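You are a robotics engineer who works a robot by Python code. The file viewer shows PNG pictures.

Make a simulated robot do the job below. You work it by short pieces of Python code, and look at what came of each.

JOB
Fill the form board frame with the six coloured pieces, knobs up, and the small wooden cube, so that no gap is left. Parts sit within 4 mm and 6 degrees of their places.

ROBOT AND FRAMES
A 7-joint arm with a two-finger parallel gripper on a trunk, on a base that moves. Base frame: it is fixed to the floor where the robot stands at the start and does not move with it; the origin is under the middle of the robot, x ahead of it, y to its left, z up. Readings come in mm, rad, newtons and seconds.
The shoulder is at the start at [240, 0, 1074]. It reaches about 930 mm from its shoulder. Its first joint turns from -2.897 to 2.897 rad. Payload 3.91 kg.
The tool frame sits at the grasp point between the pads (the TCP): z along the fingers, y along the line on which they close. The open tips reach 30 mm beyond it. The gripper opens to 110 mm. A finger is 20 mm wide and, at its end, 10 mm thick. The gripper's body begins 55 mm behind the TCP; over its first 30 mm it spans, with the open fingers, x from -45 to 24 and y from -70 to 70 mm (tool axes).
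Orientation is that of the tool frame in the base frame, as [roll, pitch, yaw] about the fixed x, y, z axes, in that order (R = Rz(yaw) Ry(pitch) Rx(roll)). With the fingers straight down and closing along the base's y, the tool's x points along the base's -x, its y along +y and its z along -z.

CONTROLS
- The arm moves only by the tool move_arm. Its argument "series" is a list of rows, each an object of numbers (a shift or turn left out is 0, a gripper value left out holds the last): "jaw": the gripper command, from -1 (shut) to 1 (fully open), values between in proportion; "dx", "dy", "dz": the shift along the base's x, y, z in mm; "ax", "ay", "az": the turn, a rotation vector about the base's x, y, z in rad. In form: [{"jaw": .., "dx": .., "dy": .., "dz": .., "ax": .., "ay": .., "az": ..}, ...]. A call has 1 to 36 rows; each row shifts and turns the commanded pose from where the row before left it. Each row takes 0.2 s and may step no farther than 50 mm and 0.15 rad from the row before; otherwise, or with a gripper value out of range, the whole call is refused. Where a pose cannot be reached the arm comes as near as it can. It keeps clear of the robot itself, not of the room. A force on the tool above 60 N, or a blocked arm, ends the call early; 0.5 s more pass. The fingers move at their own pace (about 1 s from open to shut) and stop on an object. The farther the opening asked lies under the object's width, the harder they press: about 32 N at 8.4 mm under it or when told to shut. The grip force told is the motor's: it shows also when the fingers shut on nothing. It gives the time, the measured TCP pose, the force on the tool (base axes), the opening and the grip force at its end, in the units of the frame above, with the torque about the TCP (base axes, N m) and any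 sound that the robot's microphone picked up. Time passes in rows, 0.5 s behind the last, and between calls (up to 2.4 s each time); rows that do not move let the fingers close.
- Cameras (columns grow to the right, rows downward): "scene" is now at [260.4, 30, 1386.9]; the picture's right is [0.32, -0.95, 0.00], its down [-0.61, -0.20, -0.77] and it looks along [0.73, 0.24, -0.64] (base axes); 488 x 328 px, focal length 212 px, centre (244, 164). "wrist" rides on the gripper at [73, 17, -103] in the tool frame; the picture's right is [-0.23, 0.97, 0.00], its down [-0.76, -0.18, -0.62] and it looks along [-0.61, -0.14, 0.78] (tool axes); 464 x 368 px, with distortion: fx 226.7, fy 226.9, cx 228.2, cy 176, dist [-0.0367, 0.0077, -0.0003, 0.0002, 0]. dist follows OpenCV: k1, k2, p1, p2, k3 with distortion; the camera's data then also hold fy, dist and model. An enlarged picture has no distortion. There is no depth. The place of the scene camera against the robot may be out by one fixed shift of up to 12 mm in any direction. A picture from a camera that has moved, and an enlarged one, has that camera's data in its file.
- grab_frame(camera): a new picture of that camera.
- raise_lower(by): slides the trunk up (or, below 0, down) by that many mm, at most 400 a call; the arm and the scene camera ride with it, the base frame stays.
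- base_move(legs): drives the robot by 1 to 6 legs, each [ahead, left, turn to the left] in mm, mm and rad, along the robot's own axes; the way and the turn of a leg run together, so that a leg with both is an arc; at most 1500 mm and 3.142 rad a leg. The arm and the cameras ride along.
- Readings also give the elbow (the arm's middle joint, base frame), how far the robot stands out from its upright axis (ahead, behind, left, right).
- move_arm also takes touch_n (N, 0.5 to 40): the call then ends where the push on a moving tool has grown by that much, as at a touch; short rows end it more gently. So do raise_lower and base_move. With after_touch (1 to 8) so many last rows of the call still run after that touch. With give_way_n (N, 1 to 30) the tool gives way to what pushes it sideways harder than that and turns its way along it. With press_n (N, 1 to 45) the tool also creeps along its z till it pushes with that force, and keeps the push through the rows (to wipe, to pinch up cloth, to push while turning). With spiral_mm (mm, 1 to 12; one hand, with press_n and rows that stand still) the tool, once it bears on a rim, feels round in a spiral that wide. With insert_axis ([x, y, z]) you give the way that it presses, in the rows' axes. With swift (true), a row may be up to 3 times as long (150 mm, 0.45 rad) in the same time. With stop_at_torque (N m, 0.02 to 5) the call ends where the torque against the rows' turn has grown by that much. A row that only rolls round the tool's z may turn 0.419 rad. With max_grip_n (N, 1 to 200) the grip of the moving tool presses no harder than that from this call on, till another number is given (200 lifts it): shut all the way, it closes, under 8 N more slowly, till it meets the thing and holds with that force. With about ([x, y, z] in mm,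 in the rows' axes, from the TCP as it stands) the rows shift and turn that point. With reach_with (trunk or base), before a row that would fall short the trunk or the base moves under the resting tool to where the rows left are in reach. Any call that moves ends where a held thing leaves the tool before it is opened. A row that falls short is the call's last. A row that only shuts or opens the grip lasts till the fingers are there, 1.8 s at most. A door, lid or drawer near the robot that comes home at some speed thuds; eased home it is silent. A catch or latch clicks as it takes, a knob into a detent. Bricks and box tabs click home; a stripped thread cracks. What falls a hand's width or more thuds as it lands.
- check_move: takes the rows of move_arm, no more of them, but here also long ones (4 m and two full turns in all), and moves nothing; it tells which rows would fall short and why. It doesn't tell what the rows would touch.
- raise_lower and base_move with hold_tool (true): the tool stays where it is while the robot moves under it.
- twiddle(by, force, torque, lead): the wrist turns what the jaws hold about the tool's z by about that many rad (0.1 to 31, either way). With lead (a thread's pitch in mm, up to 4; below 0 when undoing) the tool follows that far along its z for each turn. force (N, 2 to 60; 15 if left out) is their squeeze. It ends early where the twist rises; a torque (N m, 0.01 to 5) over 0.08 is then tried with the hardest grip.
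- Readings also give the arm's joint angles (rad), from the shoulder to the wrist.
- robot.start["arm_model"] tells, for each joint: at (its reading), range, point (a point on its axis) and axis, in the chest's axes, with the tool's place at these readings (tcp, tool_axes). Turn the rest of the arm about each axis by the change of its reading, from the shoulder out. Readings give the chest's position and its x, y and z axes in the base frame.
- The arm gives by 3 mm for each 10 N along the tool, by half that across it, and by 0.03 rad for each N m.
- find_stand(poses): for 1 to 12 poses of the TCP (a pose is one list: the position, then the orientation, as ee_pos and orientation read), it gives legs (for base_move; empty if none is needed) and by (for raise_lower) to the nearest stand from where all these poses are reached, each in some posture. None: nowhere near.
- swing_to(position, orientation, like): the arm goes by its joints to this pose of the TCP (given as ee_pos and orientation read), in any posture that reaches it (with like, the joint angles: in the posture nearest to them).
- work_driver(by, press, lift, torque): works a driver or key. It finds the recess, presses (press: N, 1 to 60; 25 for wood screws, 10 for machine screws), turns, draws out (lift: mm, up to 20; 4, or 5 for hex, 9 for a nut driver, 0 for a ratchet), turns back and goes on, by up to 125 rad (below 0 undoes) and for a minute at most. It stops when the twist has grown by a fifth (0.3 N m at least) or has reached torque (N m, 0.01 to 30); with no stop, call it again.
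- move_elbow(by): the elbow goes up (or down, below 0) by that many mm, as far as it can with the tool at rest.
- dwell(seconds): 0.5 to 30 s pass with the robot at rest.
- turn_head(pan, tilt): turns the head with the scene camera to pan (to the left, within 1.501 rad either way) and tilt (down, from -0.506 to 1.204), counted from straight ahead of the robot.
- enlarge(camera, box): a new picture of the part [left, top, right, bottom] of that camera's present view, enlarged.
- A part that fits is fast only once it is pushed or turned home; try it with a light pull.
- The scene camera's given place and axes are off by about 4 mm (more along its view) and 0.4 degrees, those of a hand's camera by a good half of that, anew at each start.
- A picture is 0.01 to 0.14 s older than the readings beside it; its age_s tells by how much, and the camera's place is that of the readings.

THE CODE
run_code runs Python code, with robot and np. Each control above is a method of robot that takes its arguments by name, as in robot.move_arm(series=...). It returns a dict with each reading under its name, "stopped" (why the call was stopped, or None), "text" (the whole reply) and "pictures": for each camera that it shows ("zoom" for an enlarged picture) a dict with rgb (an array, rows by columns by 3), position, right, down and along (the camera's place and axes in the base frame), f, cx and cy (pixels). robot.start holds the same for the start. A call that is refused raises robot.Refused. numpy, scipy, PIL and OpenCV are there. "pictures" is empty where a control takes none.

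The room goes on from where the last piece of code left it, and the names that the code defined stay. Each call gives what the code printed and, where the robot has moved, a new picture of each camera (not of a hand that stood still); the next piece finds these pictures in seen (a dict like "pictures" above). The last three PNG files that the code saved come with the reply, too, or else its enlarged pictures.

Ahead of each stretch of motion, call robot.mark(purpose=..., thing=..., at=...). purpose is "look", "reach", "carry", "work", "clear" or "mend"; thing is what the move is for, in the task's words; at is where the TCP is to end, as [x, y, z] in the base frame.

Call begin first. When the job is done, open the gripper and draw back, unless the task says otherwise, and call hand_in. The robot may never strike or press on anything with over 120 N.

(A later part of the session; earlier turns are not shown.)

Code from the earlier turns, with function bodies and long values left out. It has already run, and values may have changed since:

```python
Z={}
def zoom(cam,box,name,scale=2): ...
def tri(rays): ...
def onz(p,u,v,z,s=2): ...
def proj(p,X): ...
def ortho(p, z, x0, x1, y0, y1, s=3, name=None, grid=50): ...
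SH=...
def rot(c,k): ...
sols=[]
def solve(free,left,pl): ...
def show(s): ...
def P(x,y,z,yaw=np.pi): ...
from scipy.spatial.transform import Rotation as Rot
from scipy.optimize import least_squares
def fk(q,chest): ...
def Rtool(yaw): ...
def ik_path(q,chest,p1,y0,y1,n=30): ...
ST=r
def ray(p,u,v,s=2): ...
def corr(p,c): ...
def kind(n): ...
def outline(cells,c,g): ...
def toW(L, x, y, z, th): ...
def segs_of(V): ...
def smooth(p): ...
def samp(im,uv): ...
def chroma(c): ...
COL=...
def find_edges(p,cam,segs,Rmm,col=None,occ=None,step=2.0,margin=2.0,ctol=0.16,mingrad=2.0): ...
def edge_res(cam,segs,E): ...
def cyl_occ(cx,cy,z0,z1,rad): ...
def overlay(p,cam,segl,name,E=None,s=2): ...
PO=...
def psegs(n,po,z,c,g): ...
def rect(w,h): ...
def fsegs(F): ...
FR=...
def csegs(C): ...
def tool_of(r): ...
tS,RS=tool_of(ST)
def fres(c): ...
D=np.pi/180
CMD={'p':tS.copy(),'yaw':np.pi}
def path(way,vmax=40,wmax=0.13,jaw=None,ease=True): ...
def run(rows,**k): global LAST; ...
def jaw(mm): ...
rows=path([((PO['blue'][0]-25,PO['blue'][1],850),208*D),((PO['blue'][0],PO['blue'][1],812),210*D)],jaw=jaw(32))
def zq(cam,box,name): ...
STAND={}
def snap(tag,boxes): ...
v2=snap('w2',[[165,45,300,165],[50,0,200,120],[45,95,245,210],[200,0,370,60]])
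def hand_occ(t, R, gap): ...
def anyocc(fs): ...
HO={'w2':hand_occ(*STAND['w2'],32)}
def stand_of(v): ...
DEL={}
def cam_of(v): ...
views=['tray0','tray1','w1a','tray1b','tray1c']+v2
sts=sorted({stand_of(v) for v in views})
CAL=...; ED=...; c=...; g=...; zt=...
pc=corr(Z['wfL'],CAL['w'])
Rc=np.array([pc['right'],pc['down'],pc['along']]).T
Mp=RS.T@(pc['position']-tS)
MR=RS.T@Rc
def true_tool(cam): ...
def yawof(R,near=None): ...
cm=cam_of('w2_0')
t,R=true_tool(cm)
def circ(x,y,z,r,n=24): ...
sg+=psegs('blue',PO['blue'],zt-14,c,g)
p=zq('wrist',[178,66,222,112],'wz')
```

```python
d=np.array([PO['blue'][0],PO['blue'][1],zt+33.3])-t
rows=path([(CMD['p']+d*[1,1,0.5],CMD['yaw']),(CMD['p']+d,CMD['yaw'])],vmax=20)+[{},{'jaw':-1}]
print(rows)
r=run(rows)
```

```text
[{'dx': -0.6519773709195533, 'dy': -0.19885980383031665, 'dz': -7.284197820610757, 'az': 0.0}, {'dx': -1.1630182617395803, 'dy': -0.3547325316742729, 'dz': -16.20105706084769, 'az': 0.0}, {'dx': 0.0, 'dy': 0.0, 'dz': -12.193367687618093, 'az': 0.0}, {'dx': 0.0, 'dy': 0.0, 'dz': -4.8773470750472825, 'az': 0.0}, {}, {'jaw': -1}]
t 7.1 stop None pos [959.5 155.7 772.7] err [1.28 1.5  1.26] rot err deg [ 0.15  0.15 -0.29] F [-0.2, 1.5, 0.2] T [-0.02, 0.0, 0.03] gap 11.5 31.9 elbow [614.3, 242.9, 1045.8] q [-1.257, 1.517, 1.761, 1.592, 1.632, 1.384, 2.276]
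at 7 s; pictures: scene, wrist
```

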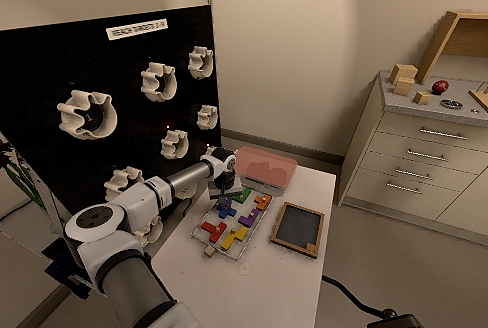

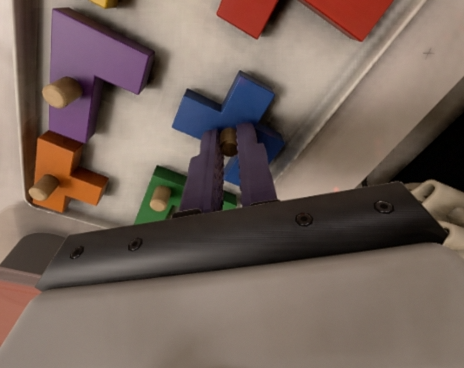

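```python
def learn_col(p,cam,n,po,z,occ):
    X=toW(np.array([(np.array(cl)+o)*c for cl in SH[n] for o in [(-.3,-.3),(.3,-.3),(.3,.3),(-.3,.3)]]),po[0],po[1],z,po[2])
    uv=proj(cam,X);H,W=p['rgb'].shape[:2]
    ok=[k for k in range(len(X)) if 3<uv[k,0]<W-3 and 3<uv[k,1]<H-3 and not occ(cam['position'],X[k])]
    if len(ok)<2: return COL[n]
    cc=np.median(samp(smooth(p),uv[ok]),0)
    return cc if np.linalg.norm(chroma(cc)-chroma(COL[n]))<0.3 else COL[n]
def localize(vs,pieces,gap,Rs=(4,2.5,1.2,1)):
    st=stand_of(vs[0]);DEL.setdefault(st,np.zeros(6))
    for Rmm in Rs:
        ho=hand_occ(*true_tool(cam_of(vs[0])),gap);E={}
        for n in pieces:
            oc=anyocc([ho,cyl_occ(*PO[n][:2],zt,zt+19,8)])
            for v in vs: E[v,n]=find_edges(Z[v],cam_of(v),psegs(n,PO[n],zt,c,g),Rmm,learn_col(Z[v],cam_of(v),n,PO[n],zt,oc),oc)
        sg={n:psegs(n,PO[n],zt,c,g) for n in pieces}
        def res(d):
            cams={v:corr(Z[v],CAL['w']+d) for v in vs}
            return np.concatenate([edge_res(cams[v],sg[n],E[v,n])/0.3 for v,n in E]+[d[:3]/1,d[3:]/0.003])
        s=least_squares(res,DEL[st],loss='soft_l1',x_scale='jac');DEL[st]=s.x
    print('loc',st,s.x*[1,1,1,57,57,57],'n',len(s.fun),'rms',np.std(s.fun)*0.3)
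    return E
def hsegs(n,h):
    # h: x,y,z,yaw, tilt about x, tilt about y (world)
    V=toW(outline(SH[n],c,g),0,0,0,h[3]) if n!='cube' else toW(rect(CW,CW),0,0,0,h[3])
    return segs_of(V@Rot.from_rotvec([h[4],h[5],0]).as_matrix().T+h[:3])
def fit_held(vs,n,h,gap,Rs=(3,2,1.2,0.9),zsig=3,tsig=0.01):
    h=np.array(h,float);h0=h.copy();ho=hand_occ(*true_tool(cam_of(vs[0])),gap)
    for Rmm in Rs:
        oc=anyocc([ho]+([cyl_occ(h[0],h[1],h[2],h[2]+19,8)] if n!='cube' else []))
        E={v:find_edges(Z[v],cam_of(v),hsegs(n,h),Rmm,learn_col(Z[v],cam_of(v),n,h[[0,1,3]],h[2],oc),oc,step=1.2) for v in vs}
        cams={v:cam_of(v) for v in vs}
        s=least_squares(lambda x:np.concatenate([edge_res(cams[v],hsegs(n,x),E[v])/0.3 for v in vs]+[[(x[2]-h0[2])/zsig],(x[4:]-h0[4:])/tsig]),h,loss='soft_l1',x_scale='jac');h=s.x
    print('held',n,h*[1,1,1,1/D,1/D,1/D],'n',len(s.fun),'rms',np.std(s.fun)*0.3)
    return h,E
v3=snap('w3',[[165,60,300,195],[35,0,175,130],[20,120,200,230],[200,0,400,60]])
E=localize(v3,['purple','orange','green','red','yellow'],12)
t,R=true_tool(cam_of(v3[0]));print('true tool',t,yawof(R)/D,R[:,2]/D,'read',LAST['ee_pos'])
p=Z['w3_0'];t_,R_=tool_of(LAST);print(R_.T@(p['position']-t_))
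h,Eh=fit_held(v3[:1],'blue',[*PO['blue'][:2],zt,PO['blue'][2],0,0],12)
overlay(Z[v3[0]],cam_of(v3[0]),hsegs('blue',h),'ov',Eh[v3[0]]);
print('in hand',R.T@(h[:3]-t),(h[3]-yawof(R))/D)
```

```text
loc w3 [ 0.61 -1.14 -1.67  0.03 -0.13 -0.16] n 345 rms 0.18412969383913377
true tool [957.22 154.92 771.87] 209.74998444471734 [ -0.13   0.04 -57.3 ] read [959.5, 155.7, 772.7]
[  72.3    16.7  -103.37]
held blue [957.15 154.88 736.14  -9.81  -0.44   0.09] n 134 rms 0.1797279737282397
in hand [ 0.03 -0.06 35.73] -219.56302887217706
at 7 s; pictures: ov.png
```

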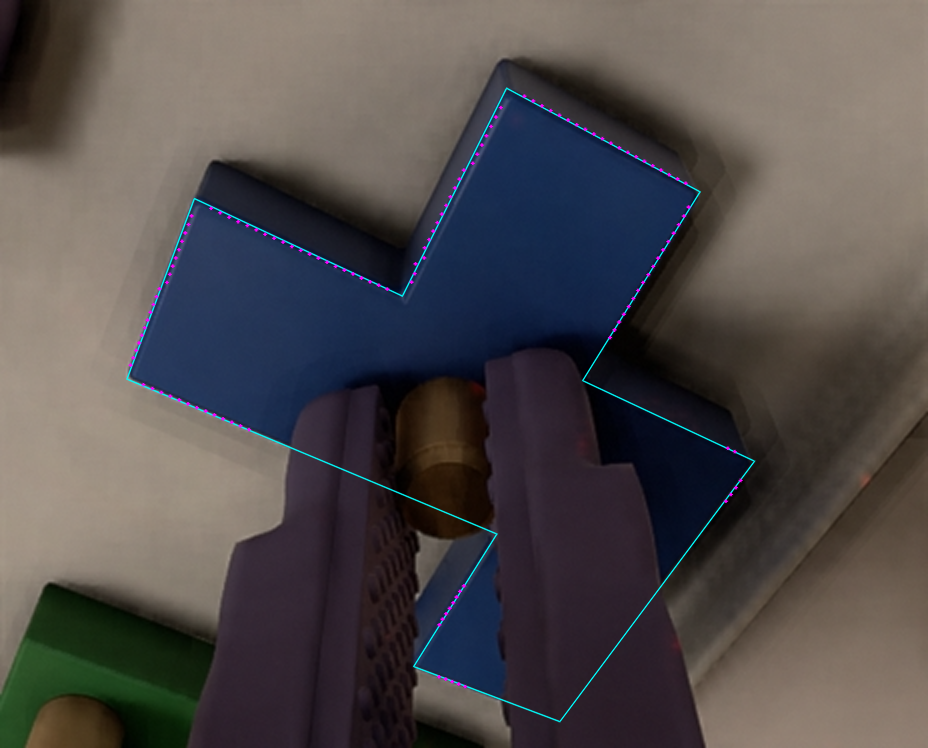

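```python
fv=['frame0','frame1','w1f']
for Rmm in (3,2,1.2,1):
    ED={v:find_edges(Z[v],cam_of(v),fsegs(FR),Rmm,COL['wood'],ctol=0.12) for v in fv}
    s=least_squares(lambda F:np.concatenate([edge_res(cam_of(v),fsegs(F),ED[v])/0.3 for v in fv]),FR,loss='soft_l1',x_scale='jac');FR=s.x
print(FR,FR[3]*57.3,np.std(s.fun)*0.3)
SOL=sols[0]
def nominal(n):
    (i,j),k=SOL[n]
    p=toW(np.array([[(i-2)*c,(j-2.5)*c]]),*FR[:4])[0]
    return np.array([p[0],p[1],FR[3]+k*np.pi/2])
def wrap(a): return (a+np.pi)%(2*np.pi)-np.pi
def carry(n,h,t,dyaw=None,hover=6,lift=50,off=(0,0)):
    tg=nominal(n);dy=wrap(tg[2]-h[3]) if dyaw is None else dyaw+wrap(tg[2]-h[3]-dyaw)
    thick=14 if n!='cube' else CW
    rel=Rot.from_rotvec([0,0,dy]).apply(h[:3]-t)
    tt=np.array([tg[0]+off[0],tg[1]+off[1],FR[2]+hover+thick])-rel
    p0=CMD['p'].copy();p1=p0+(tt-t);y0=CMD['yaw'];y1=y0+dy
    u=(p1-p0)*[1,1,0];L=np.linalg.norm(u);u/=L;zc=p0[2]+lift
    way=[(p0+[0,0,22],y0),(np.r_[(p0+u*4)[:2],zc-10],y0),(np.r_[(p0+u*25)[:2],zc],y0+dy*0.1),(np.r_[(p1-u*20)[:2],zc],y0+dy*0.95),(np.r_[p1[:2],zc-6],y1),(p1,y1)]
    robot.mark(purpose='carry',thing=n+' piece' if n!='cube' else 'small wooden cube',at=[float(a) for a in p1-[0,0,hover+12]])
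    return path(way,vmax=28)
INH=(R.T@(h[:3]-t),h[3]-yawof(R))
rows=carry('blue',h,t);print(len(rows),nominal('blue'))
r=run(rows)
```

```text
[ 966.66 -117.19  738.1    -0.09  128.9   154.29   11.55   25.6 ] -5.222615364164308 0.1436951009321489
15 [ 926.16 -139.15   -0.09]
t 10.5 stop None pos [ 928.2 -141.6  792.8] err [ 0.96 -1.78 -0.6 ] rot err deg [ 0.   -0.07 -0.24] F [-0.5, -0.3, -0.4] T [-0.02, 0.02, -0.03] gap 11.5 31.8 elbow [732.8, 155.8, 1056.5] q [-0.85, 1.555, 1.745, 1.937, 1.649, 1.414, 1.449]
at 11 s; pictures: scene, wrist
```

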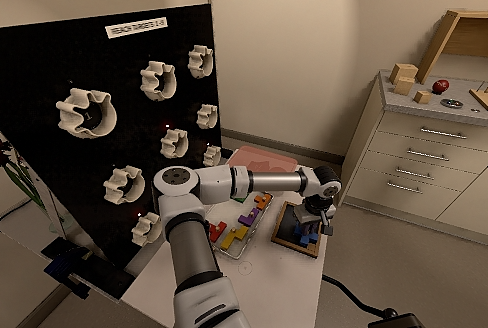

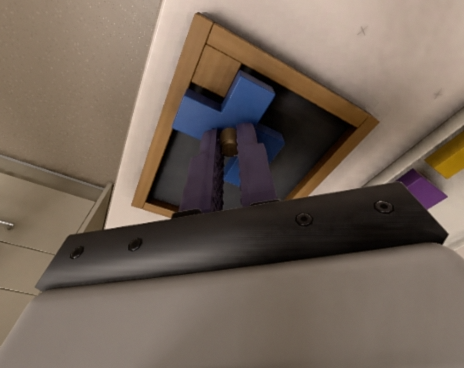

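```python
def prism_occ(n,h,pad=1.2):
    cells=SH[n];er=np.array([np.cos(h[3]),np.sin(h[3])]);ec=np.array([er[1],-er[0]]);A=np.array([[*ec,0],[*er,0],[0,0,1]])
    th=14 if n!='cube' else CW
    B=np.array([([(i-.5)*c-pad,(j-.5)*c-pad,-th-0.5],[(i+.5)*c+pad,(j+.5)*c+pad,0.8]) for i,j in cells])
    def f(o,x):
        a=A@(o-h[:3]);d=A@(x-o);d=np.where(np.abs(d)<1e-9,1e-9,d)
        t0=(B[:,0]-a)/d;t1=(B[:,1]-a)/d
        lo=np.minimum(t0,t1).max(1);hi=np.maximum(t0,t1).min(1)
        return bool(((lo<hi)&(lo<1)&(hi>0)).any())
    return f
def pred_held(cam):
    t,R=true_tool(cam);return np.array([*(t+R@INH[0]),yawof(R)+INH[1],0,0])
v4=snap('w4',[[165,60,300,195],[165,5,300,115],[260,50,390,190],[120,110,230,225]])
WOOD=(125,85,45)
DEL['w4']=np.zeros(6);FR0=FR.copy()
for Rmm in (4,2.5,1.2,1):
    cm=cam_of(v4[0]);oc=anyocc([hand_occ(*true_tool(cm),12),prism_occ('blue',pred_held(cm))])
    E={v:find_edges(Z[v],cam_of(v),fsegs(FR),Rmm,WOOD,oc,ctol=0.14) for v in v4}
    def res(x):
        F=FR.copy();F[4:]=x[6:];sg=fsegs(F)
        return np.concatenate([edge_res(corr(Z[v],CAL['w']+x[:6]),sg,E[v])/0.3 for v in v4]+[x[:3]/2,x[3:6]/0.004,(x[6:]-FR0[4:])/[0.15,0.15,0.3,0.3]])
    s=least_squares(res,np.r_[DEL['w4'],FR[4:]],loss='soft_l1',x_scale='jac');DEL['w4']=s.x[:6];FR[4:]=s.x[6:]
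    print(s.x[:6]*[1,1,1,57,57,57],FR[4:],len(s.fun),np.std(s.fun)*0.3)
t,R=true_tool(cam_of(v4[0]));print('true tool',t,yawof(R)/D,R[:,2]/D,'read',LAST['ee_pos'])
h,Eh=fit_held(v4[:1],'blue',pred_held(cam_of(v4[0])),12)
print('in hand',R.T@(h[:3]-t),(h[3]-yawof(R))/D,'target',nominal('blue')*[1,1,1/D])
for v in v4[:3]: overlay(Z[v],cam_of(v),hsegs('blue',h)+fsegs(FR),'ov'+v,np.vstack([E[v]]+([Eh[v]] if v in Eh else [])))
```

```text
[ 0.33  0.12 -0.19 -0.06  0.12 -0.03] [128.72 154.4   12.06  25.65] 454 0.2056723225071063
[ 0.34  0.18 -0.22 -0.05  0.12 -0.04] [128.72 154.4   12.09  25.67] 474 0.1977767414429702
[ 0.34  0.22 -0.23 -0.03  0.12 -0.05] [128.7  154.4   12.09  25.67] 492 0.17790896839307063
[ 0.36  0.23 -0.23 -0.03  0.12 -0.05] [128.71 154.4   12.08  25.65] 495 0.17846480879472765
true tool [ 928.   -141.31  795.02] 214.39304603964626 [ -0.04   0.26 -57.3 ] read [928.2, -141.6, 792.8]
held blue [ 927.8  -141.31  759.68   -5.57   -0.59    0.16] n 138 rms 0.1222409624971425
in hand [ 0.23 -0.04 35.34] -219.9665468357626 target [ 926.16 -139.15   -5.22]
at 11 s; pictures: ovw4_0.png, ovw4_1.png, ovw4_2.png
```

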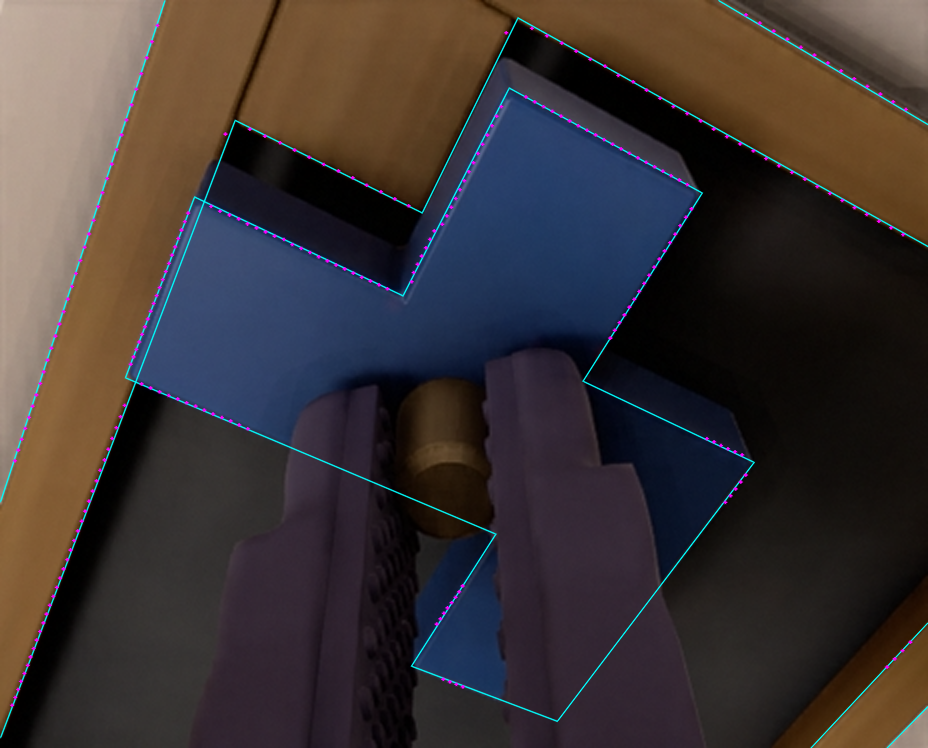

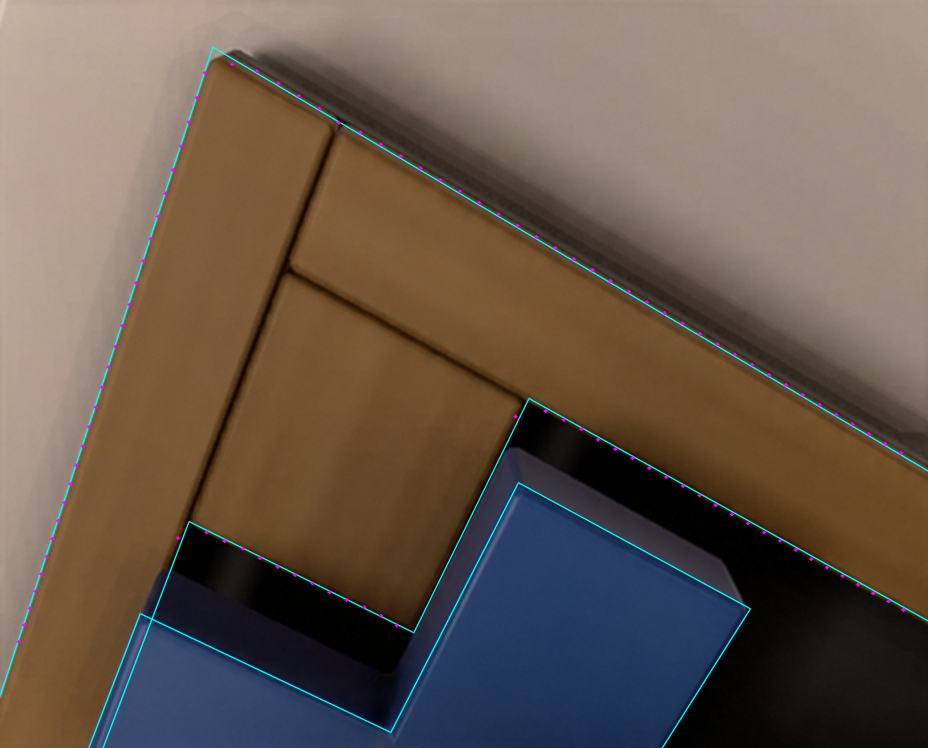

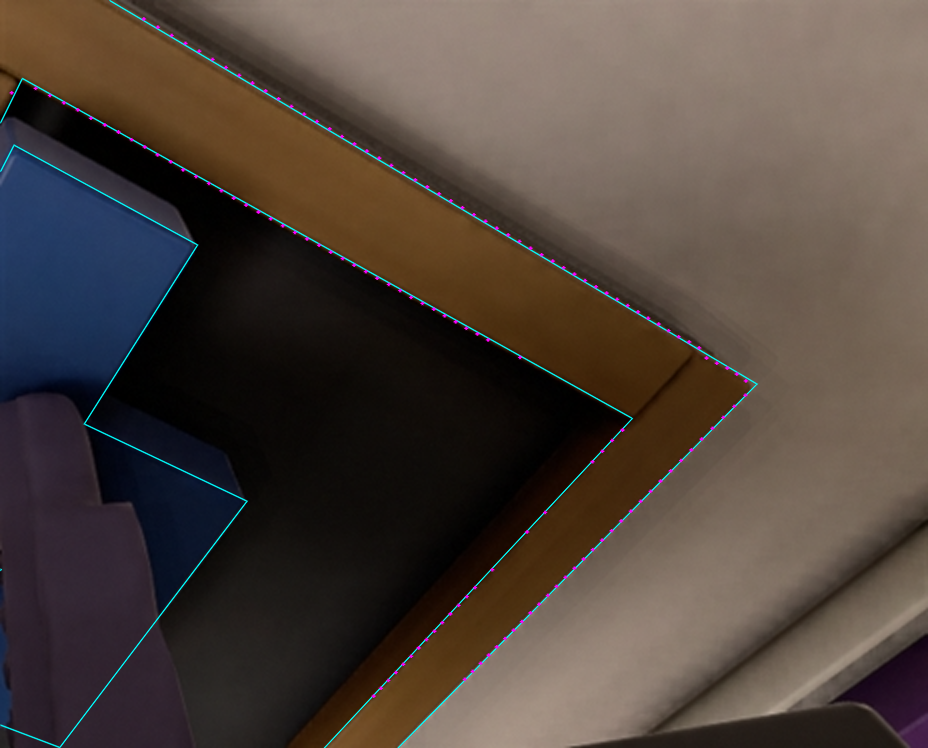

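```python
PL={}
def boxes_for(cam0,X,size=125):
    uv=proj(cam0,X);return uv
def measure(tag,n,boxes=None,gap=12,show=True,placed=True):
    global INH
    boxes=boxes or [[165,60,300,195],[165,5,300,115],[260,50,390,190],[90,50,210,160],[110,120,230,230]]
    vs=snap(tag,boxes);DEL[tag]=np.zeros(6);pl=list(PL) if placed else []
    for Rmm in (4,2.5,1.2,1):
        cm=cam_of(vs[0]);oc=anyocc([hand_occ(*true_tool(cm),gap)]+([prism_occ(n,pred_held(cm))] if n else [])+[cyl_occ(*PL[m][:2],PL[m][2],PL[m][2]+19,8) for m in PL]+[prism_occ(m,PL[m],-0.9) for m in PL])
        sg=fsegs(FR)
        E={v:find_edges(Z[v],cam_of(v),sg,Rmm,WOOD,oc,ctol=0.14) for v in vs}
        s=least_squares(lambda x:np.concatenate([edge_res(corr(Z[v],CAL['w']+x),sg,E[v])/0.3 for v in vs]+[x[:3]/2,x[3:6]/0.004]),DEL[tag],loss='soft_l1',x_scale='jac');DEL[tag]=s.x
    print('loc',s.x*[1,1,1,57,57,57],len(s.fun),np.std(s.fun)*0.3,np.bincount(np.vstack(list(E.values()))[:,0].astype(int),minlength=10))
    t,R=true_tool(cam_of(vs[0]));print('true tool',t,yawof(R)/D,R[:,2]/D,'read',LAST['ee_pos'])
    h=None;Eh={}
    if n:
        h,Eh=fit_held(vs[:1],n,pred_held(cam_of(vs[0])),gap,Rs=(1.5,1.0,0.8),zsig=0.5)
        print('in hand',R.T@(h[:3]-t),(h[3]-yawof(R))/D,'off',(h[[0,1,3]]-nominal(n))[:2],wrap(h[3]-nominal(n)[2])/D,'bottom above rim',h[2]-(14 if n!='cube' else CW)-FR[2])
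    if show:
        for v in vs[:show]: overlay(Z[v],cam_of(v),(hsegs(n,h) if n else [])+fsegs(FR),'ov'+v,np.vstack([E[v]]+([Eh[v]] if v in Eh else [])))
    return t,R,h,vs
tg=nominal('blue');d=np.array([tg[0]-h[0],tg[1]-h[1],-5]);dy=wrap(tg[2]-h[3])
INH=(R.T@(h[:3]-t),h[3]-yawof(R))
r=run([dict(dx=d[0],dy=d[1],dz=d[2],az=dy)])
t,R,h,vs=measure('w5','blue')
```

```text
t 11.2 stop None pos [ 926.5 -138.5  788.3] err [ 0.9  -0.83 -0.1 ] rot err deg [ 0.14 -0.04 -0.24] F [0.9, -0.4, -0.1] T [-0.03, -0.02, -0.03] gap 11.5 32.2 elbow [730.7, 159.2, 1054.0] q [-0.859, 1.548, 1.758, 1.943, 1.66, 1.405, 1.44]
loc [ 0.47  1.61 -0.57  0.35 -0.03 -0.13] 434 0.20592899756214858 [111 145   1  26   3  85   0   0  44  13]
true tool [ 925.93 -138.61  788.37] 214.97000829935624 [ -0.3   -0.08 -57.29] read [926.5, -138.5, 788.3]
held blue [ 925.62 -138.87  753.05   -5.04   -0.67    0.38] n 135 rms 0.12363273160833918
in hand [ 0.22 -0.11 35.32] -220.01074003159607 off [-0.54  0.28] 0.1814989551387724 bottom above rim 0.954235965748012
at 11 s; pictures: scene, wrist, ovw5_0.png
```

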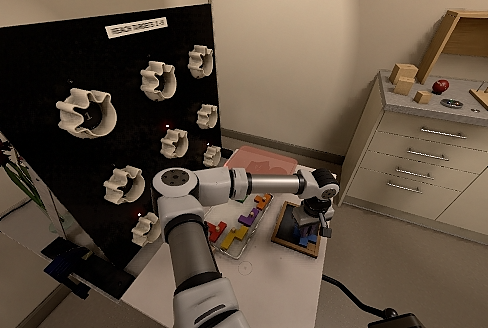

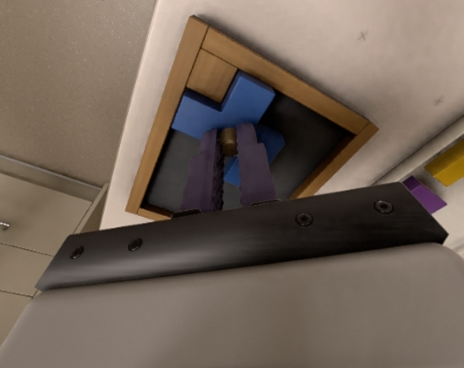

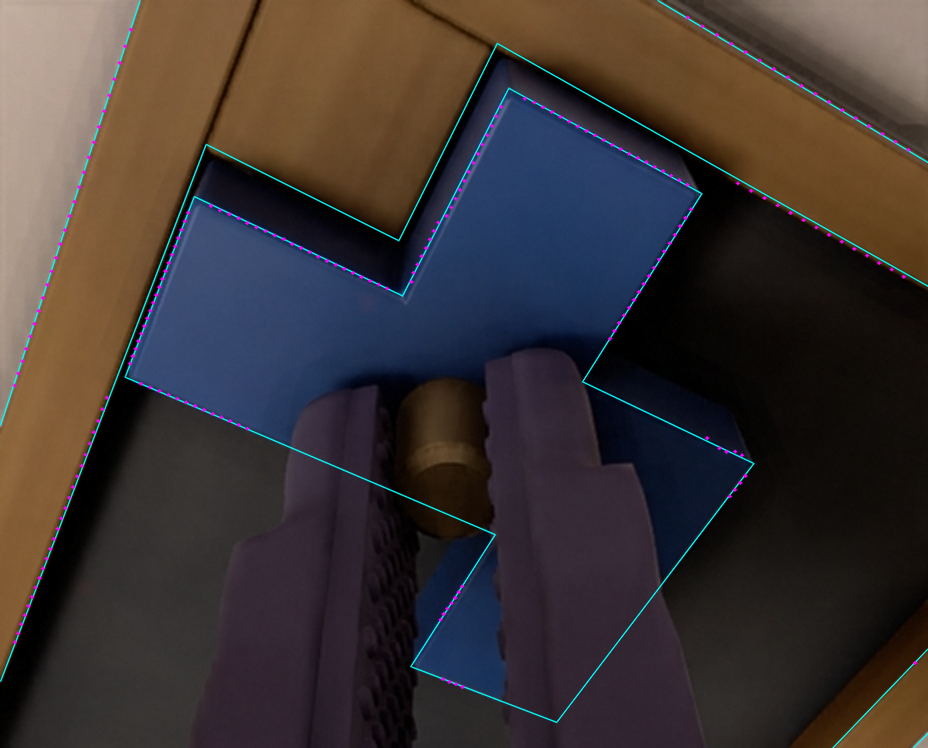

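```python
rows=[dict(dx=0.4,dy=-0.2,dz=-2.5)]+[dict(dz=-3)]*2+[dict(dz=-2)]*2+[dict(dz=-1.2)]*4
r=run(rows,touch_n=4)
t,R,h,vs=measure('w6','blue',show=2)
```

```text
t 12.8 stop stopped in row 6: the force on the tool changed by as much as was asked; the commanded pose now lies on the row's line, as far along as the tool got pos [ 925.6 -137.4  779.8] err [-0.4   0.47  8.7 ] rot err deg [ 0.14 -0.04 -0.24] F [0.2, 0.5, 0.2] T [-0.05, -0.04, 0.01] gap 11.5 31.8 elbow [730.1, 162.6, 1045.0] q [-0.862, 1.52, 1.765, 1.937, 1.689, 1.408, 1.442]
time_s: 12.8
ee_pos: [925.6, -137.4, 779.8]
orientation: [3.14, 0.002, -2.536]
contact_force: [0.2, 0.5, 0.2]
wrist_torque: [-0.05, -0.04, 0.01]
finger_gap: 11.5
gripper_force: 31.8
joint angles: [-0.862, 1.52, 1.765, 1.937, 1.689, 1.408, 1.442]
elbow: [730.1, 162.6, 1045.0]
joints allow a turn about the tool's z of: [1.571, -4.538]
trunk travel left (down, up): [-587.0, 95.0]
robot x, y, heading: [229.8, -88.8, -0.0]
stands out: [747.0, 340.0, 340.0, 340.0]
chest position: [369.7, -88.7, 1072.6]
chest axes: [[1.0, -0.0017, 0.0], [0.0017, 1.0, 0.0], [0.0, 0.0, 1.0]]
head pan, tilt: [0.321, 0.696]
stopped in row 6: the force on the tool changed by as much as was asked; the commanded pose now lies on the row's line, as far along as the tool got
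loc [ 3.34  1.8  -2.28  0.18 -0.94 -0.72] 475 0.24555546130079006 [111 135   0  21   0 129   0  24  42   7]
true tool [ 925.29 -136.87  781.39] 214.91210512803033 [  0.46  -0.98 -57.29] read [925.6, -137.4, 779.8]
held blue [ 925.53 -137.71  745.99   -5.24   -0.86   -0.1 ] n 132 rms 0.07663136268122556
in hand [ 0.17 -0.16 35.41] -220.14863840193175 off [-0.64  1.44] -0.014302586522793648 bottom above rim -6.108241235928745
at 13 s; pictures: scene, wrist, ovw6_0.png, ovw6_1.png
```

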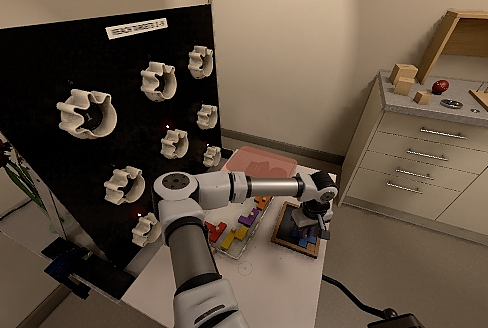

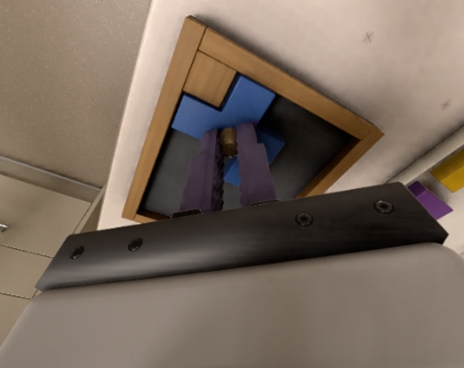

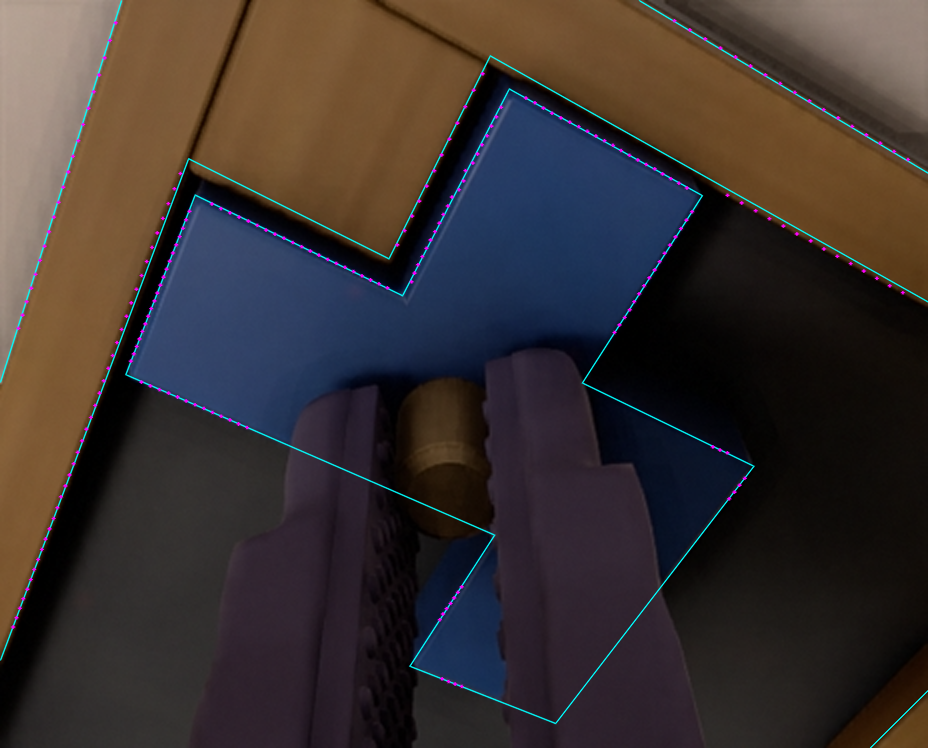

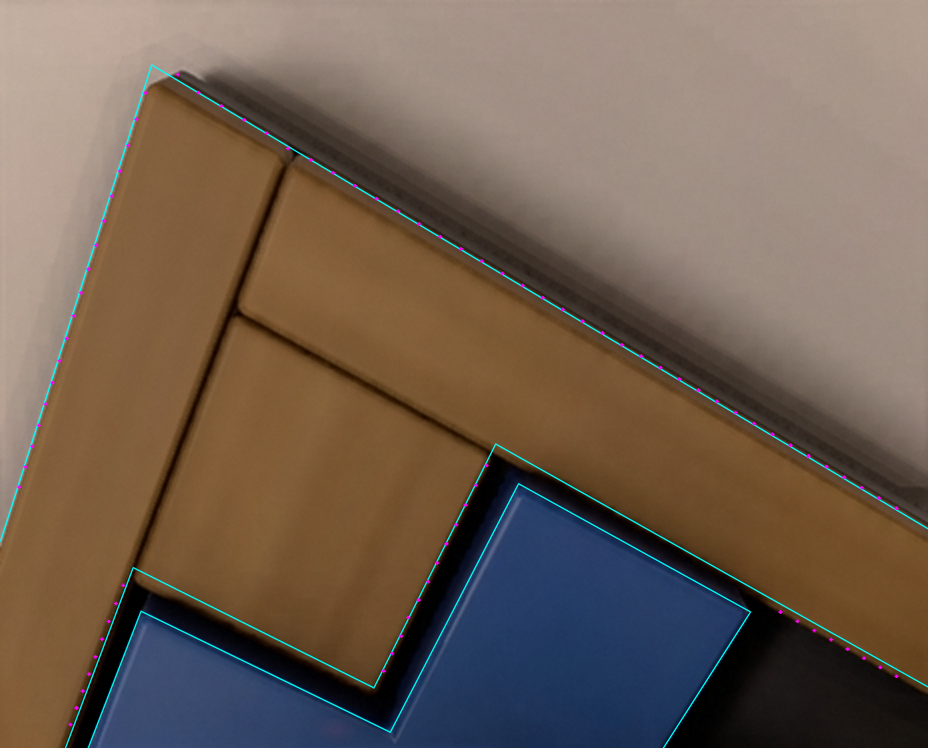

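```python
def seam_segs(F):
    x,y,z,th,W,H,t,b=F
    L=[((W/2,-H/2-t),(W/2,-H/2)),((W/2,-H/2),(W/2,-H/2+b)),((W/2-b,-H/2),(W/2,-H/2)),((-W/2,-H/2-t),(-W/2,-H/2)),((-W/2,H/2),(-W/2,H/2+t)),((W/2,H/2),(W/2,H/2+t))]
    return [tuple(toW(np.array(l),x,y,z-0.3,th)) for l in L]
def find_seams(p,cam,segs,Rmm,occ):
    im=smooth(p);H,W=im.shape[:2];out=[]
    for k,(a,b) in enumerate(segs):
        L=np.linalg.norm(b-a);ts=np.linspace(2/L,1-2/L,int(L/1.2));X=a+ts[:,None]*(b-a)
        if ((X-cam['position'])@cam['along']).min()<20: continue
        uv=proj(cam,X);d=uv[-1]-uv[0];d/=np.linalg.norm(d);n=np.array([-d[1],d[0]])
        for t,x,u in zip(ts,X,uv):
            pxmm=cam['f']/((x-cam['position'])@cam['along']);R=Rmm*pxmm;o=max(2,1.0*pxmm)
            if occ(cam['position'],x) or not(R+o+3<u[0]<W-R-o-3 and R+o+3<u[1]<H-R-o-3): continue
            ss=np.arange(-R,R+.01,0.2);w=np.linspace(-1,1,5)*0.6*pxmm
            f=lambda s:samp(im,u+s[:,None,None]*n+w[None,:,None]*d).mean(1).sum(1)
            v=np.minimum(f(ss-o),f(ss+o))-f(ss);i=v.argmax()
            if v[i]>15 and 0<i<len(ss)-1:
                m=(np.abs(ss-ss[i])<o*0.7);pr=f(ss)[m];ww=np.clip(pr.min()+0.5*v[i]-pr,0,None)
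                out.append((k,t,*(u+(ww*ss[m]).sum()/ww.sum()*n),*n,pxmm))
    return np.array(out).reshape(-1,7)
def sil_only(E,segs,cam,thr=0.02):
    if len(E)==0: return E
    A=np.array([s[0] for s in segs]);B=np.array([s[1] for s in segs]);k=E[:,0].astype(int)
    e=B[k]-A[k];e/=np.linalg.norm(e,axis=1)[:,None];nout=np.c_[e[:,1],-e[:,0],0*e[:,0]]
    v=cam['position']-(A[k]+E[:,1:2]*(B[k]-A[k]));v/=np.linalg.norm(v,axis=1)[:,None]
    return E[(nout*v).sum(1)<-thr]
def frame_obs(vs,n,gap,Rmm):
    cm=cam_of(vs[0]);oc=anyocc([hand_occ(*true_tool(cm),gap)]+([prism_occ(n,pred_held(cm),-0.6)] if n else [])+[cyl_occ(*PL[m][:2],PL[m][2],PL[m][2]+19,8) for m in PL]+[prism_occ(m,PL[m],-0.6) for m in PL])
    sg=fsegs(FR)
    return {v:(sil_only(find_edges(Z[v],cam_of(v),sg,Rmm,WOOD,oc,ctol=0.16),sg,cam_of(v)),find_seams(Z[v],cam_of(v),seam_segs(FR),Rmm,oc)) for v in vs}
SV={k:[v for v in Z if v.startswith(k+'_')] for k in ('w4','w5','w6')}
for k in SV: DEL[k]=np.zeros(6)
for Rmm in (3,2,1.2,1):
    OB={k:frame_obs(SV[k],'blue',12,Rmm) for k in SV}
    def res(x):
        F=FR.copy();F[4:]=x[:4];sg=fsegs(F);sm=seam_segs(F);out=[(x[:2]-FR0[4:6])/0.2]
        for k,d in zip(SV,x[4:].reshape(-1,6)):
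            for v in SV[k]:
                cm=corr(Z[v],CAL['w']+d);out+=[edge_res(cm,sg,OB[k][v][0])/0.3,edge_res(cm,sm,OB[k][v][1])/0.3]
            out+=[d[:3]/1.5,d[3:]/0.002]
        return np.concatenate(out)
    s=least_squares(res,np.r_[FR[4:],np.ravel([DEL[k] for k in SV])],loss='soft_l1',x_scale='jac');FR[4:]=s.x[:4];DEL.update(zip(SV,s.x[4:].reshape(-1,6)))
    print(FR[4:],len(s.fun),np.std(s.fun)*0.3)
for k in SV:
    t,R=true_tool(cam_of(SV[k][0]));print(k,DEL[k]*[1,1,1,57,57,57],t,yawof(R)/D,R[:2,2]/D,'read',STAND[k][0])
    Ea=np.vstack([np.c_[OB[k][v][0][:,0],edge_res(cam_of(v),fsegs(FR),OB[k][v][0])] for v in SV[k]]+[np.c_[OB[k][v][1][:,0]+10,edge_res(cam_of(v),seam_segs(FR),OB[k][v][1])] for v in SV[k]])
    print({int(e):(int((Ea[:,0]==e).sum()),round(float(np.median(Ea[Ea[:,0]==e,1])),2)) for e in np.unique(Ea[:,0])})
    h,Eh=fit_held(SV[k][:1],'blue',pred_held(cam_of(SV[k][0])),12,Rs=(1.5,1,0.8),zsig=0.5)
    print('off',(h[[0,1,3]]-nominal('blue'))[:2],wrap(h[3]-nominal('blue')[2])/D,h[2]-14-FR[2])
v='w6_1';overlay(Z[v],cam_of(v),fsegs(FR)+seam_segs(FR)+hsegs('blue',h),'ov1',np.vstack(OB['w6'][v]))
def bright(p,gm=0.5): q=dict(p);q['rgb']=(255*(p['rgb']/255.)**gm).astype(np.uint8);return q
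F2=FR.copy();F2[2]-=10
v='frame1';overlay(bright(Z[v]),cam_of(v),fsegs(F2),'ov2')
v='w6_2';overlay(bright(Z[v]),cam_of(v),fsegs(F2),'ov3');
```

```text
[128.91 154.26  11.73  25.23] 1134 0.40078793225601456
[128.92 154.25  11.76  25.25] 1162 0.20861974373047135
[128.93 154.24  11.76  25.22] 1194 0.19963836982533442
[128.94 154.24  11.75  25.18] 1197 0.18547225324201905
w4 [ 0.13 -1.48  0.01 -0.46  0.19  0.05] [ 927.62 -141.51  794.33] 214.35401605731448 [0.31 0.53] read [ 928.2 -141.6  792.8]
{1: (117, -0.0), 2: (6, 0.02), 3: (31, 0.06), 6: (24, -0.09), 7: (24, 0.04), 8: (93, 0.03), 10: (9, -0.02), 11: (31, 0.0), 12: (21, 0.18), 13: (9, 0.18), 15: (9, -0.05)}
held blue [ 927.63 -141.35  759.     -5.61   -0.34   -0.12] n 138 rms 0.12036360489410339
off [ 1.47 -2.2 ] -0.38772621189111445 6.907830684849841
w5 [ 0.38 -0.16 -0.45 -0.09  0.02 -0.07] [ 925.44 -138.76  787.75] 214.9530091968348 [0.09 0.16] read [ 926.5 -138.5  788.3]
{1: (143, -0.02), 2: (1, -0.25), 3: (26, 0.07), 6: (35, 0.24), 7: (24, -0.07), 8: (69, -0.06), 10: (9, -0.03), 11: (52, 0.01), 12: (26, 0.37), 13: (9, 0.34), 15: (4, 0.01)}
held blue [ 925.33 -138.86  752.44   -5.01   -0.56    0.1 ] n 136 rms 0.12499774937813501
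off [-0.84  0.29] 0.21419794596560346 0.3470660629931217
w6 [-0.06 -0.53 -0.87 -0.09  0.03  0.05] [ 925.31 -138.1   779.21] 214.91796001621805 [0.25 0.28] read [ 925.6 -137.4  779.8]
{1: (131, -0.01), 3: (21, 0.08), 6: (36, 0.08), 7: (24, -0.05), 8: (88, -0.04), 10: (9, -0.02), 11: (55, 0.01), 12: (32, 0.36), 13: (9, 0.22)}
held blue [ 925.42 -138.15  743.79   -5.26    0.26    0.05] n 132 rms 0.06673078684515524
off [-0.74  1.  ] -0.03830653765326978 -8.304152413476459
at 13 s; pictures: ov1.png, ov2.png, ov3.png
```

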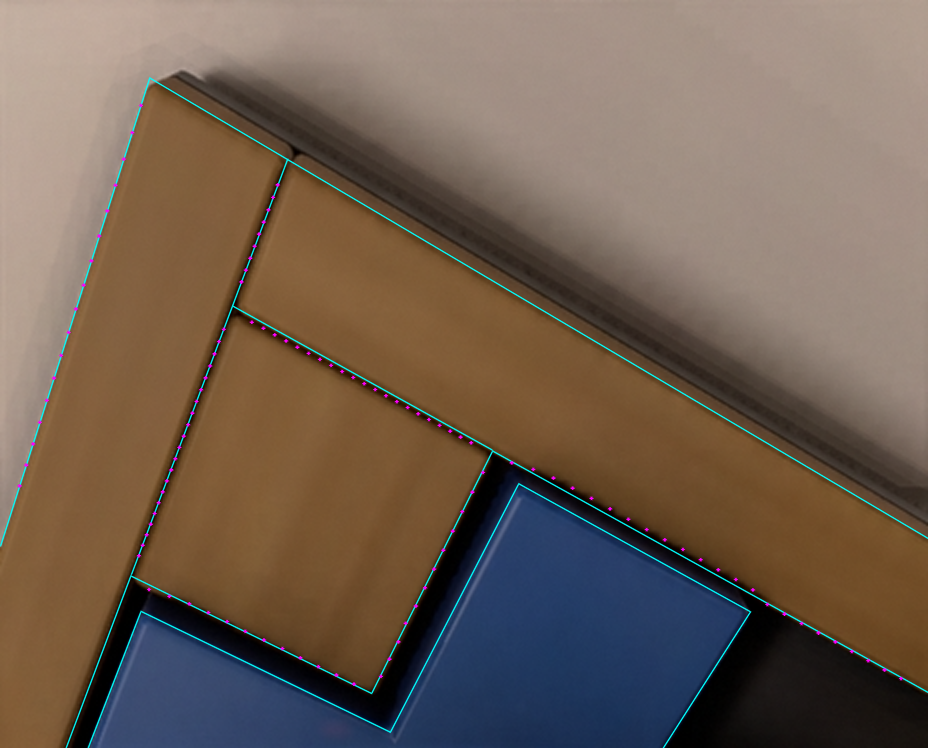

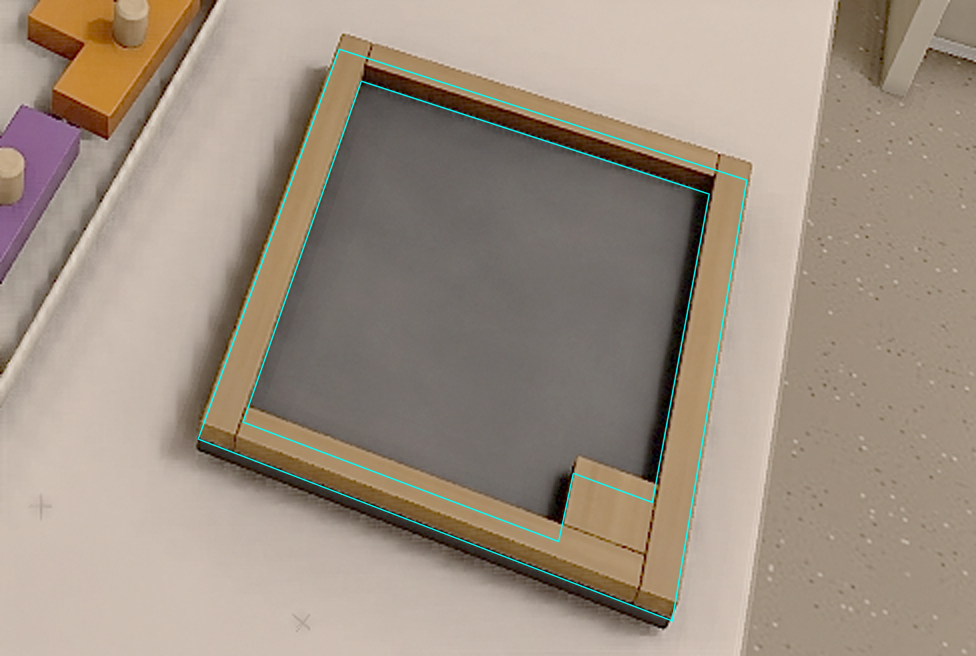

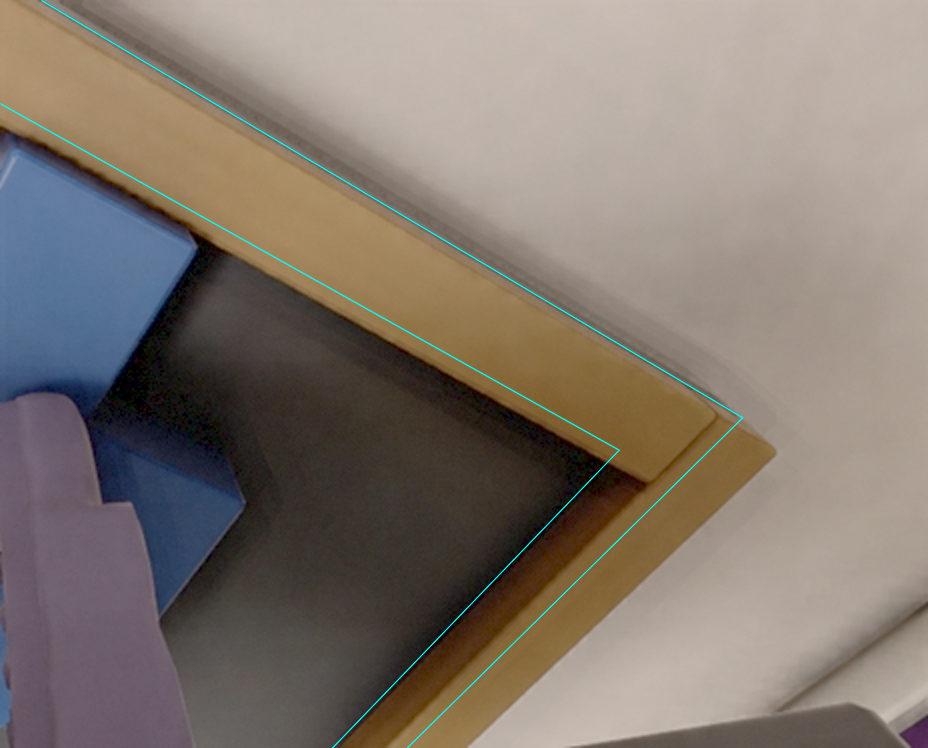

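```python
CMD['p'][2]=779.8
def fr_off(n,h):
    d=h[:2]-nominal(n)[:2];th=FR[3]
    return np.array([d@[np.sin(th),-np.cos(th)],d@[np.cos(th),np.sin(th)],wrap(h[3]-nominal(n)[2])/D])
def measure(tag,n,boxes=None,gap=12,show=1,new=True):
    global INH
    boxes=boxes or [[165,60,300,195],[165,5,300,115],[260,50,390,190],[90,50,210,160],[110,120,230,230]]
    vs=snap(tag,boxes) if new else [v for v in Z if v.startswith(tag+'_')]
    DEL[tag]=np.zeros(6);sg=fsegs(FR);sm=seam_segs(FR)
    for Rmm in (3.5,2,1.2,1):
        O=frame_obs(vs,n,gap,Rmm)
        def res(x):
            out=[x[:3]/1.5,x[3:]/0.002]
            for v in vs:
                cm=corr(Z[v],CAL['w']+x);out+=[edge_res(cm,sg,O[v][0])/0.3,edge_res(cm,sm,O[v][1])/0.5]
            return np.concatenate(out)
        s=least_squares(res,DEL[tag],loss='soft_l1',x_scale='jac');DEL[tag]=s.x
    Ea=np.vstack([np.c_[O[v][0][:,0],edge_res(cam_of(v),sg,O[v][0])] for v in vs]+[np.c_[O[v][1][:,0]+10,edge_res(cam_of(v),sm,O[v][1])] for v in vs])
    print('loc',s.x*[1,1,1,57,57,57],{int(e):(int((Ea[:,0]==e).sum()),round(float(np.median(Ea[Ea[:,0]==e,1])),2)) for e in np.unique(Ea[:,0])})
    t,R=true_tool(cam_of(vs[0]));print('true tool',t,yawof(R)/D,R[:2,2]/D,'read',LAST['ee_pos'])
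    h=None;Eh={}
    if n:
        h,Eh=fit_held(vs[:1],n,pred_held(cam_of(vs[0])),gap,Rs=(1.5,1.0,0.8),zsig=0.5)
        print('in hand',R.T@(h[:3]-t),(h[3]-yawof(R))/D,'OFF col,row,deg',fr_off(n,h),'top above rim',h[2]-FR[2])
    for v in vs[:show]: overlay(Z[v],cam_of(v),(hsegs(n,h) if n else [])+fsegs(FR),'ov'+v,np.vstack(list(O[v])+([Eh[v]] if v in Eh else [])))
    return t,R,h,vs
def fr_vec(col,row): th=FR[3];return col*np.array([np.sin(th),-np.cos(th)])+row*np.array([np.cos(th),np.sin(th)])
print(fr_off('blue',h))
d=fr_vec(1.3,0.9)
r=run([dict(dx=d[0],dy=d[1])])
t,R,h,vs=measure('w7','blue')
```

```text
[-0.93 -0.83 -0.04]
t 13.1 stop None pos [ 925.6 -137.5  779.9] err [-1.18  1.74  0.1 ] rot err deg [ 0.04 -0.11 -0.24] F [1.9, -1.2, -0.1] T [0.05, -0.07, 0.02] gap 11.5 32.1 elbow [730.1, 162.6, 1045.0] q [-0.862, 1.52, 1.765, 1.939, 1.691, 1.408, 1.44]
loc [-0.15 -0.4  -0.87 -0.05  0.03  0.04] {1: (131, -0.01), 3: (21, 0.05), 6: (36, 0.03), 7: (24, -0.05), 8: (89, -0.09), 10: (9, -0.04), 11: (52, -0.0), 12: (31, 0.42), 13: (9, 0.25)}
true tool [ 925.35 -138.09  779.21] 214.94704472227463 [0.26 0.29] read [925.6, -137.5, 779.9]
held blue [ 925.46 -138.14  743.79   -5.26    0.2     0.06] n 133 rms 0.06335854100666587
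in hand [ 0.17 -0.15 35.42] -220.20303446426405 OFF col,row,deg [-0.95 -0.79 -0.03] top above rim 5.698546127409486
at 13 s; pictures: scene, wrist, ovw7_0.png
```

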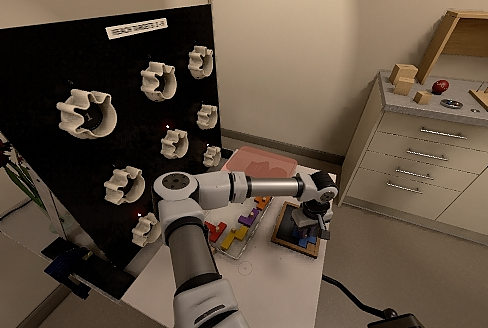

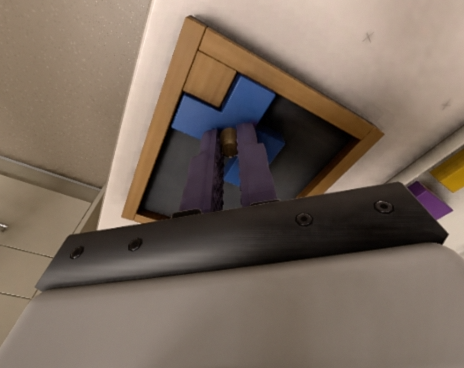

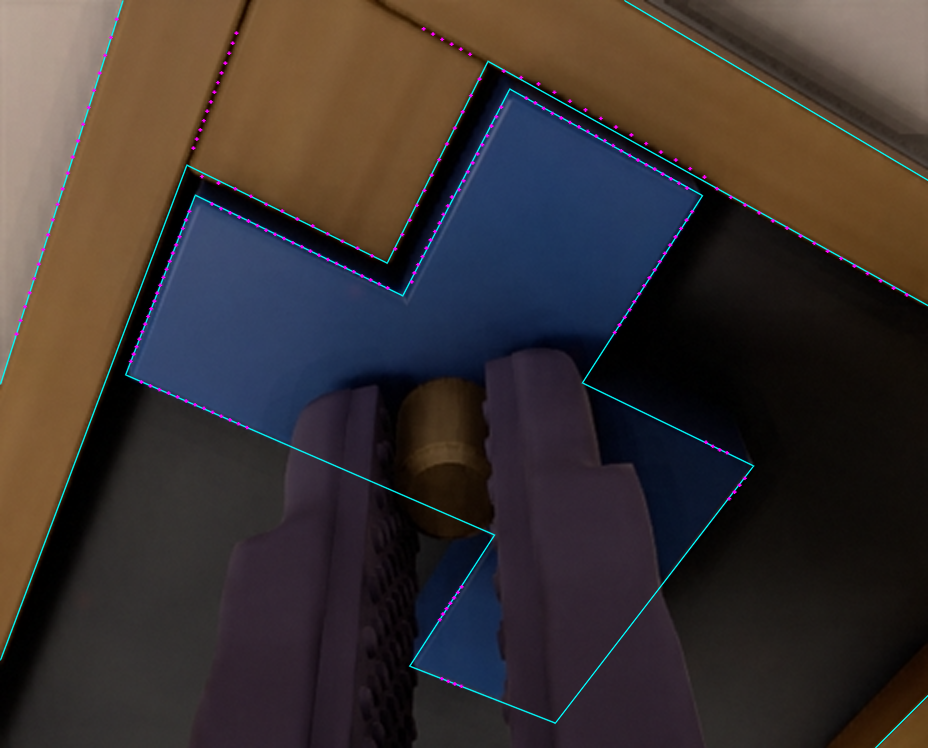

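```python
print(LAST['text'])
t,R,h,vs=measure('w8','blue',show=0)
print(Z['w8_0']['position'],Z['w7_0']['position'],Z['w6_0']['position'])
```

```text
time_s: 13.1
ee_pos: [925.6, -137.5, 779.9]
orientation: [-3.141, 0.002, -2.536]
contact_force: [1.9, -1.2, -0.1]
wrist_torque: [0.05, -0.07, 0.02]
finger_gap: 11.5
gripper_force: 32.1
joint angles: [-0.862, 1.52, 1.765, 1.939, 1.691, 1.408, 1.44]
elbow: [730.1, 162.6, 1045.0]
joints allow a turn about the tool's z of: [1.571, -4.538]
trunk travel left (down, up): [-587.0, 95.0]
robot x, y, heading: [229.8, -88.8, -0.0]
stands out: [747.0, 340.0, 340.0, 340.0]
chest position: [369.8, -88.7, 1072.6]
chest axes: [[1.0, -0.0017, -0.0001], [0.0017, 1.0, 0.0], [0.0001, 0.0, 1.0]]
head pan, tilt: [0.321, 0.696]
loc [-0.14 -0.39 -0.87 -0.05  0.03  0.04] {1: (131, -0.01), 3: (21, 0.05), 6: (36, 0.03), 7: (24, -0.04), 8: (89, -0.09), 10: (9, -0.04), 11: (52, -0.0), 12: (31, 0.42), 13: (9, 0.25)}
true tool [ 925.35 -138.09  779.21] 214.94698421239056 [0.26 0.29] read [925.6, -137.5, 779.9]
held blue [ 925.46 -138.14  743.8    -5.22    0.29    0.07] n 132 rms 0.06984439953531157
in hand [ 0.18 -0.16 35.41] -220.1625944787736 OFF col,row,deg [-0.94 -0.8   0.01] top above rim 5.700902969325057
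[ 857.  -165.2  883.1] [ 857.  -165.2  883.1] [ 857.1 -165.2  883.2]
at 13 s; pictures: 069_zoom.png, 070_zoom.png, 071_zoom.png
```

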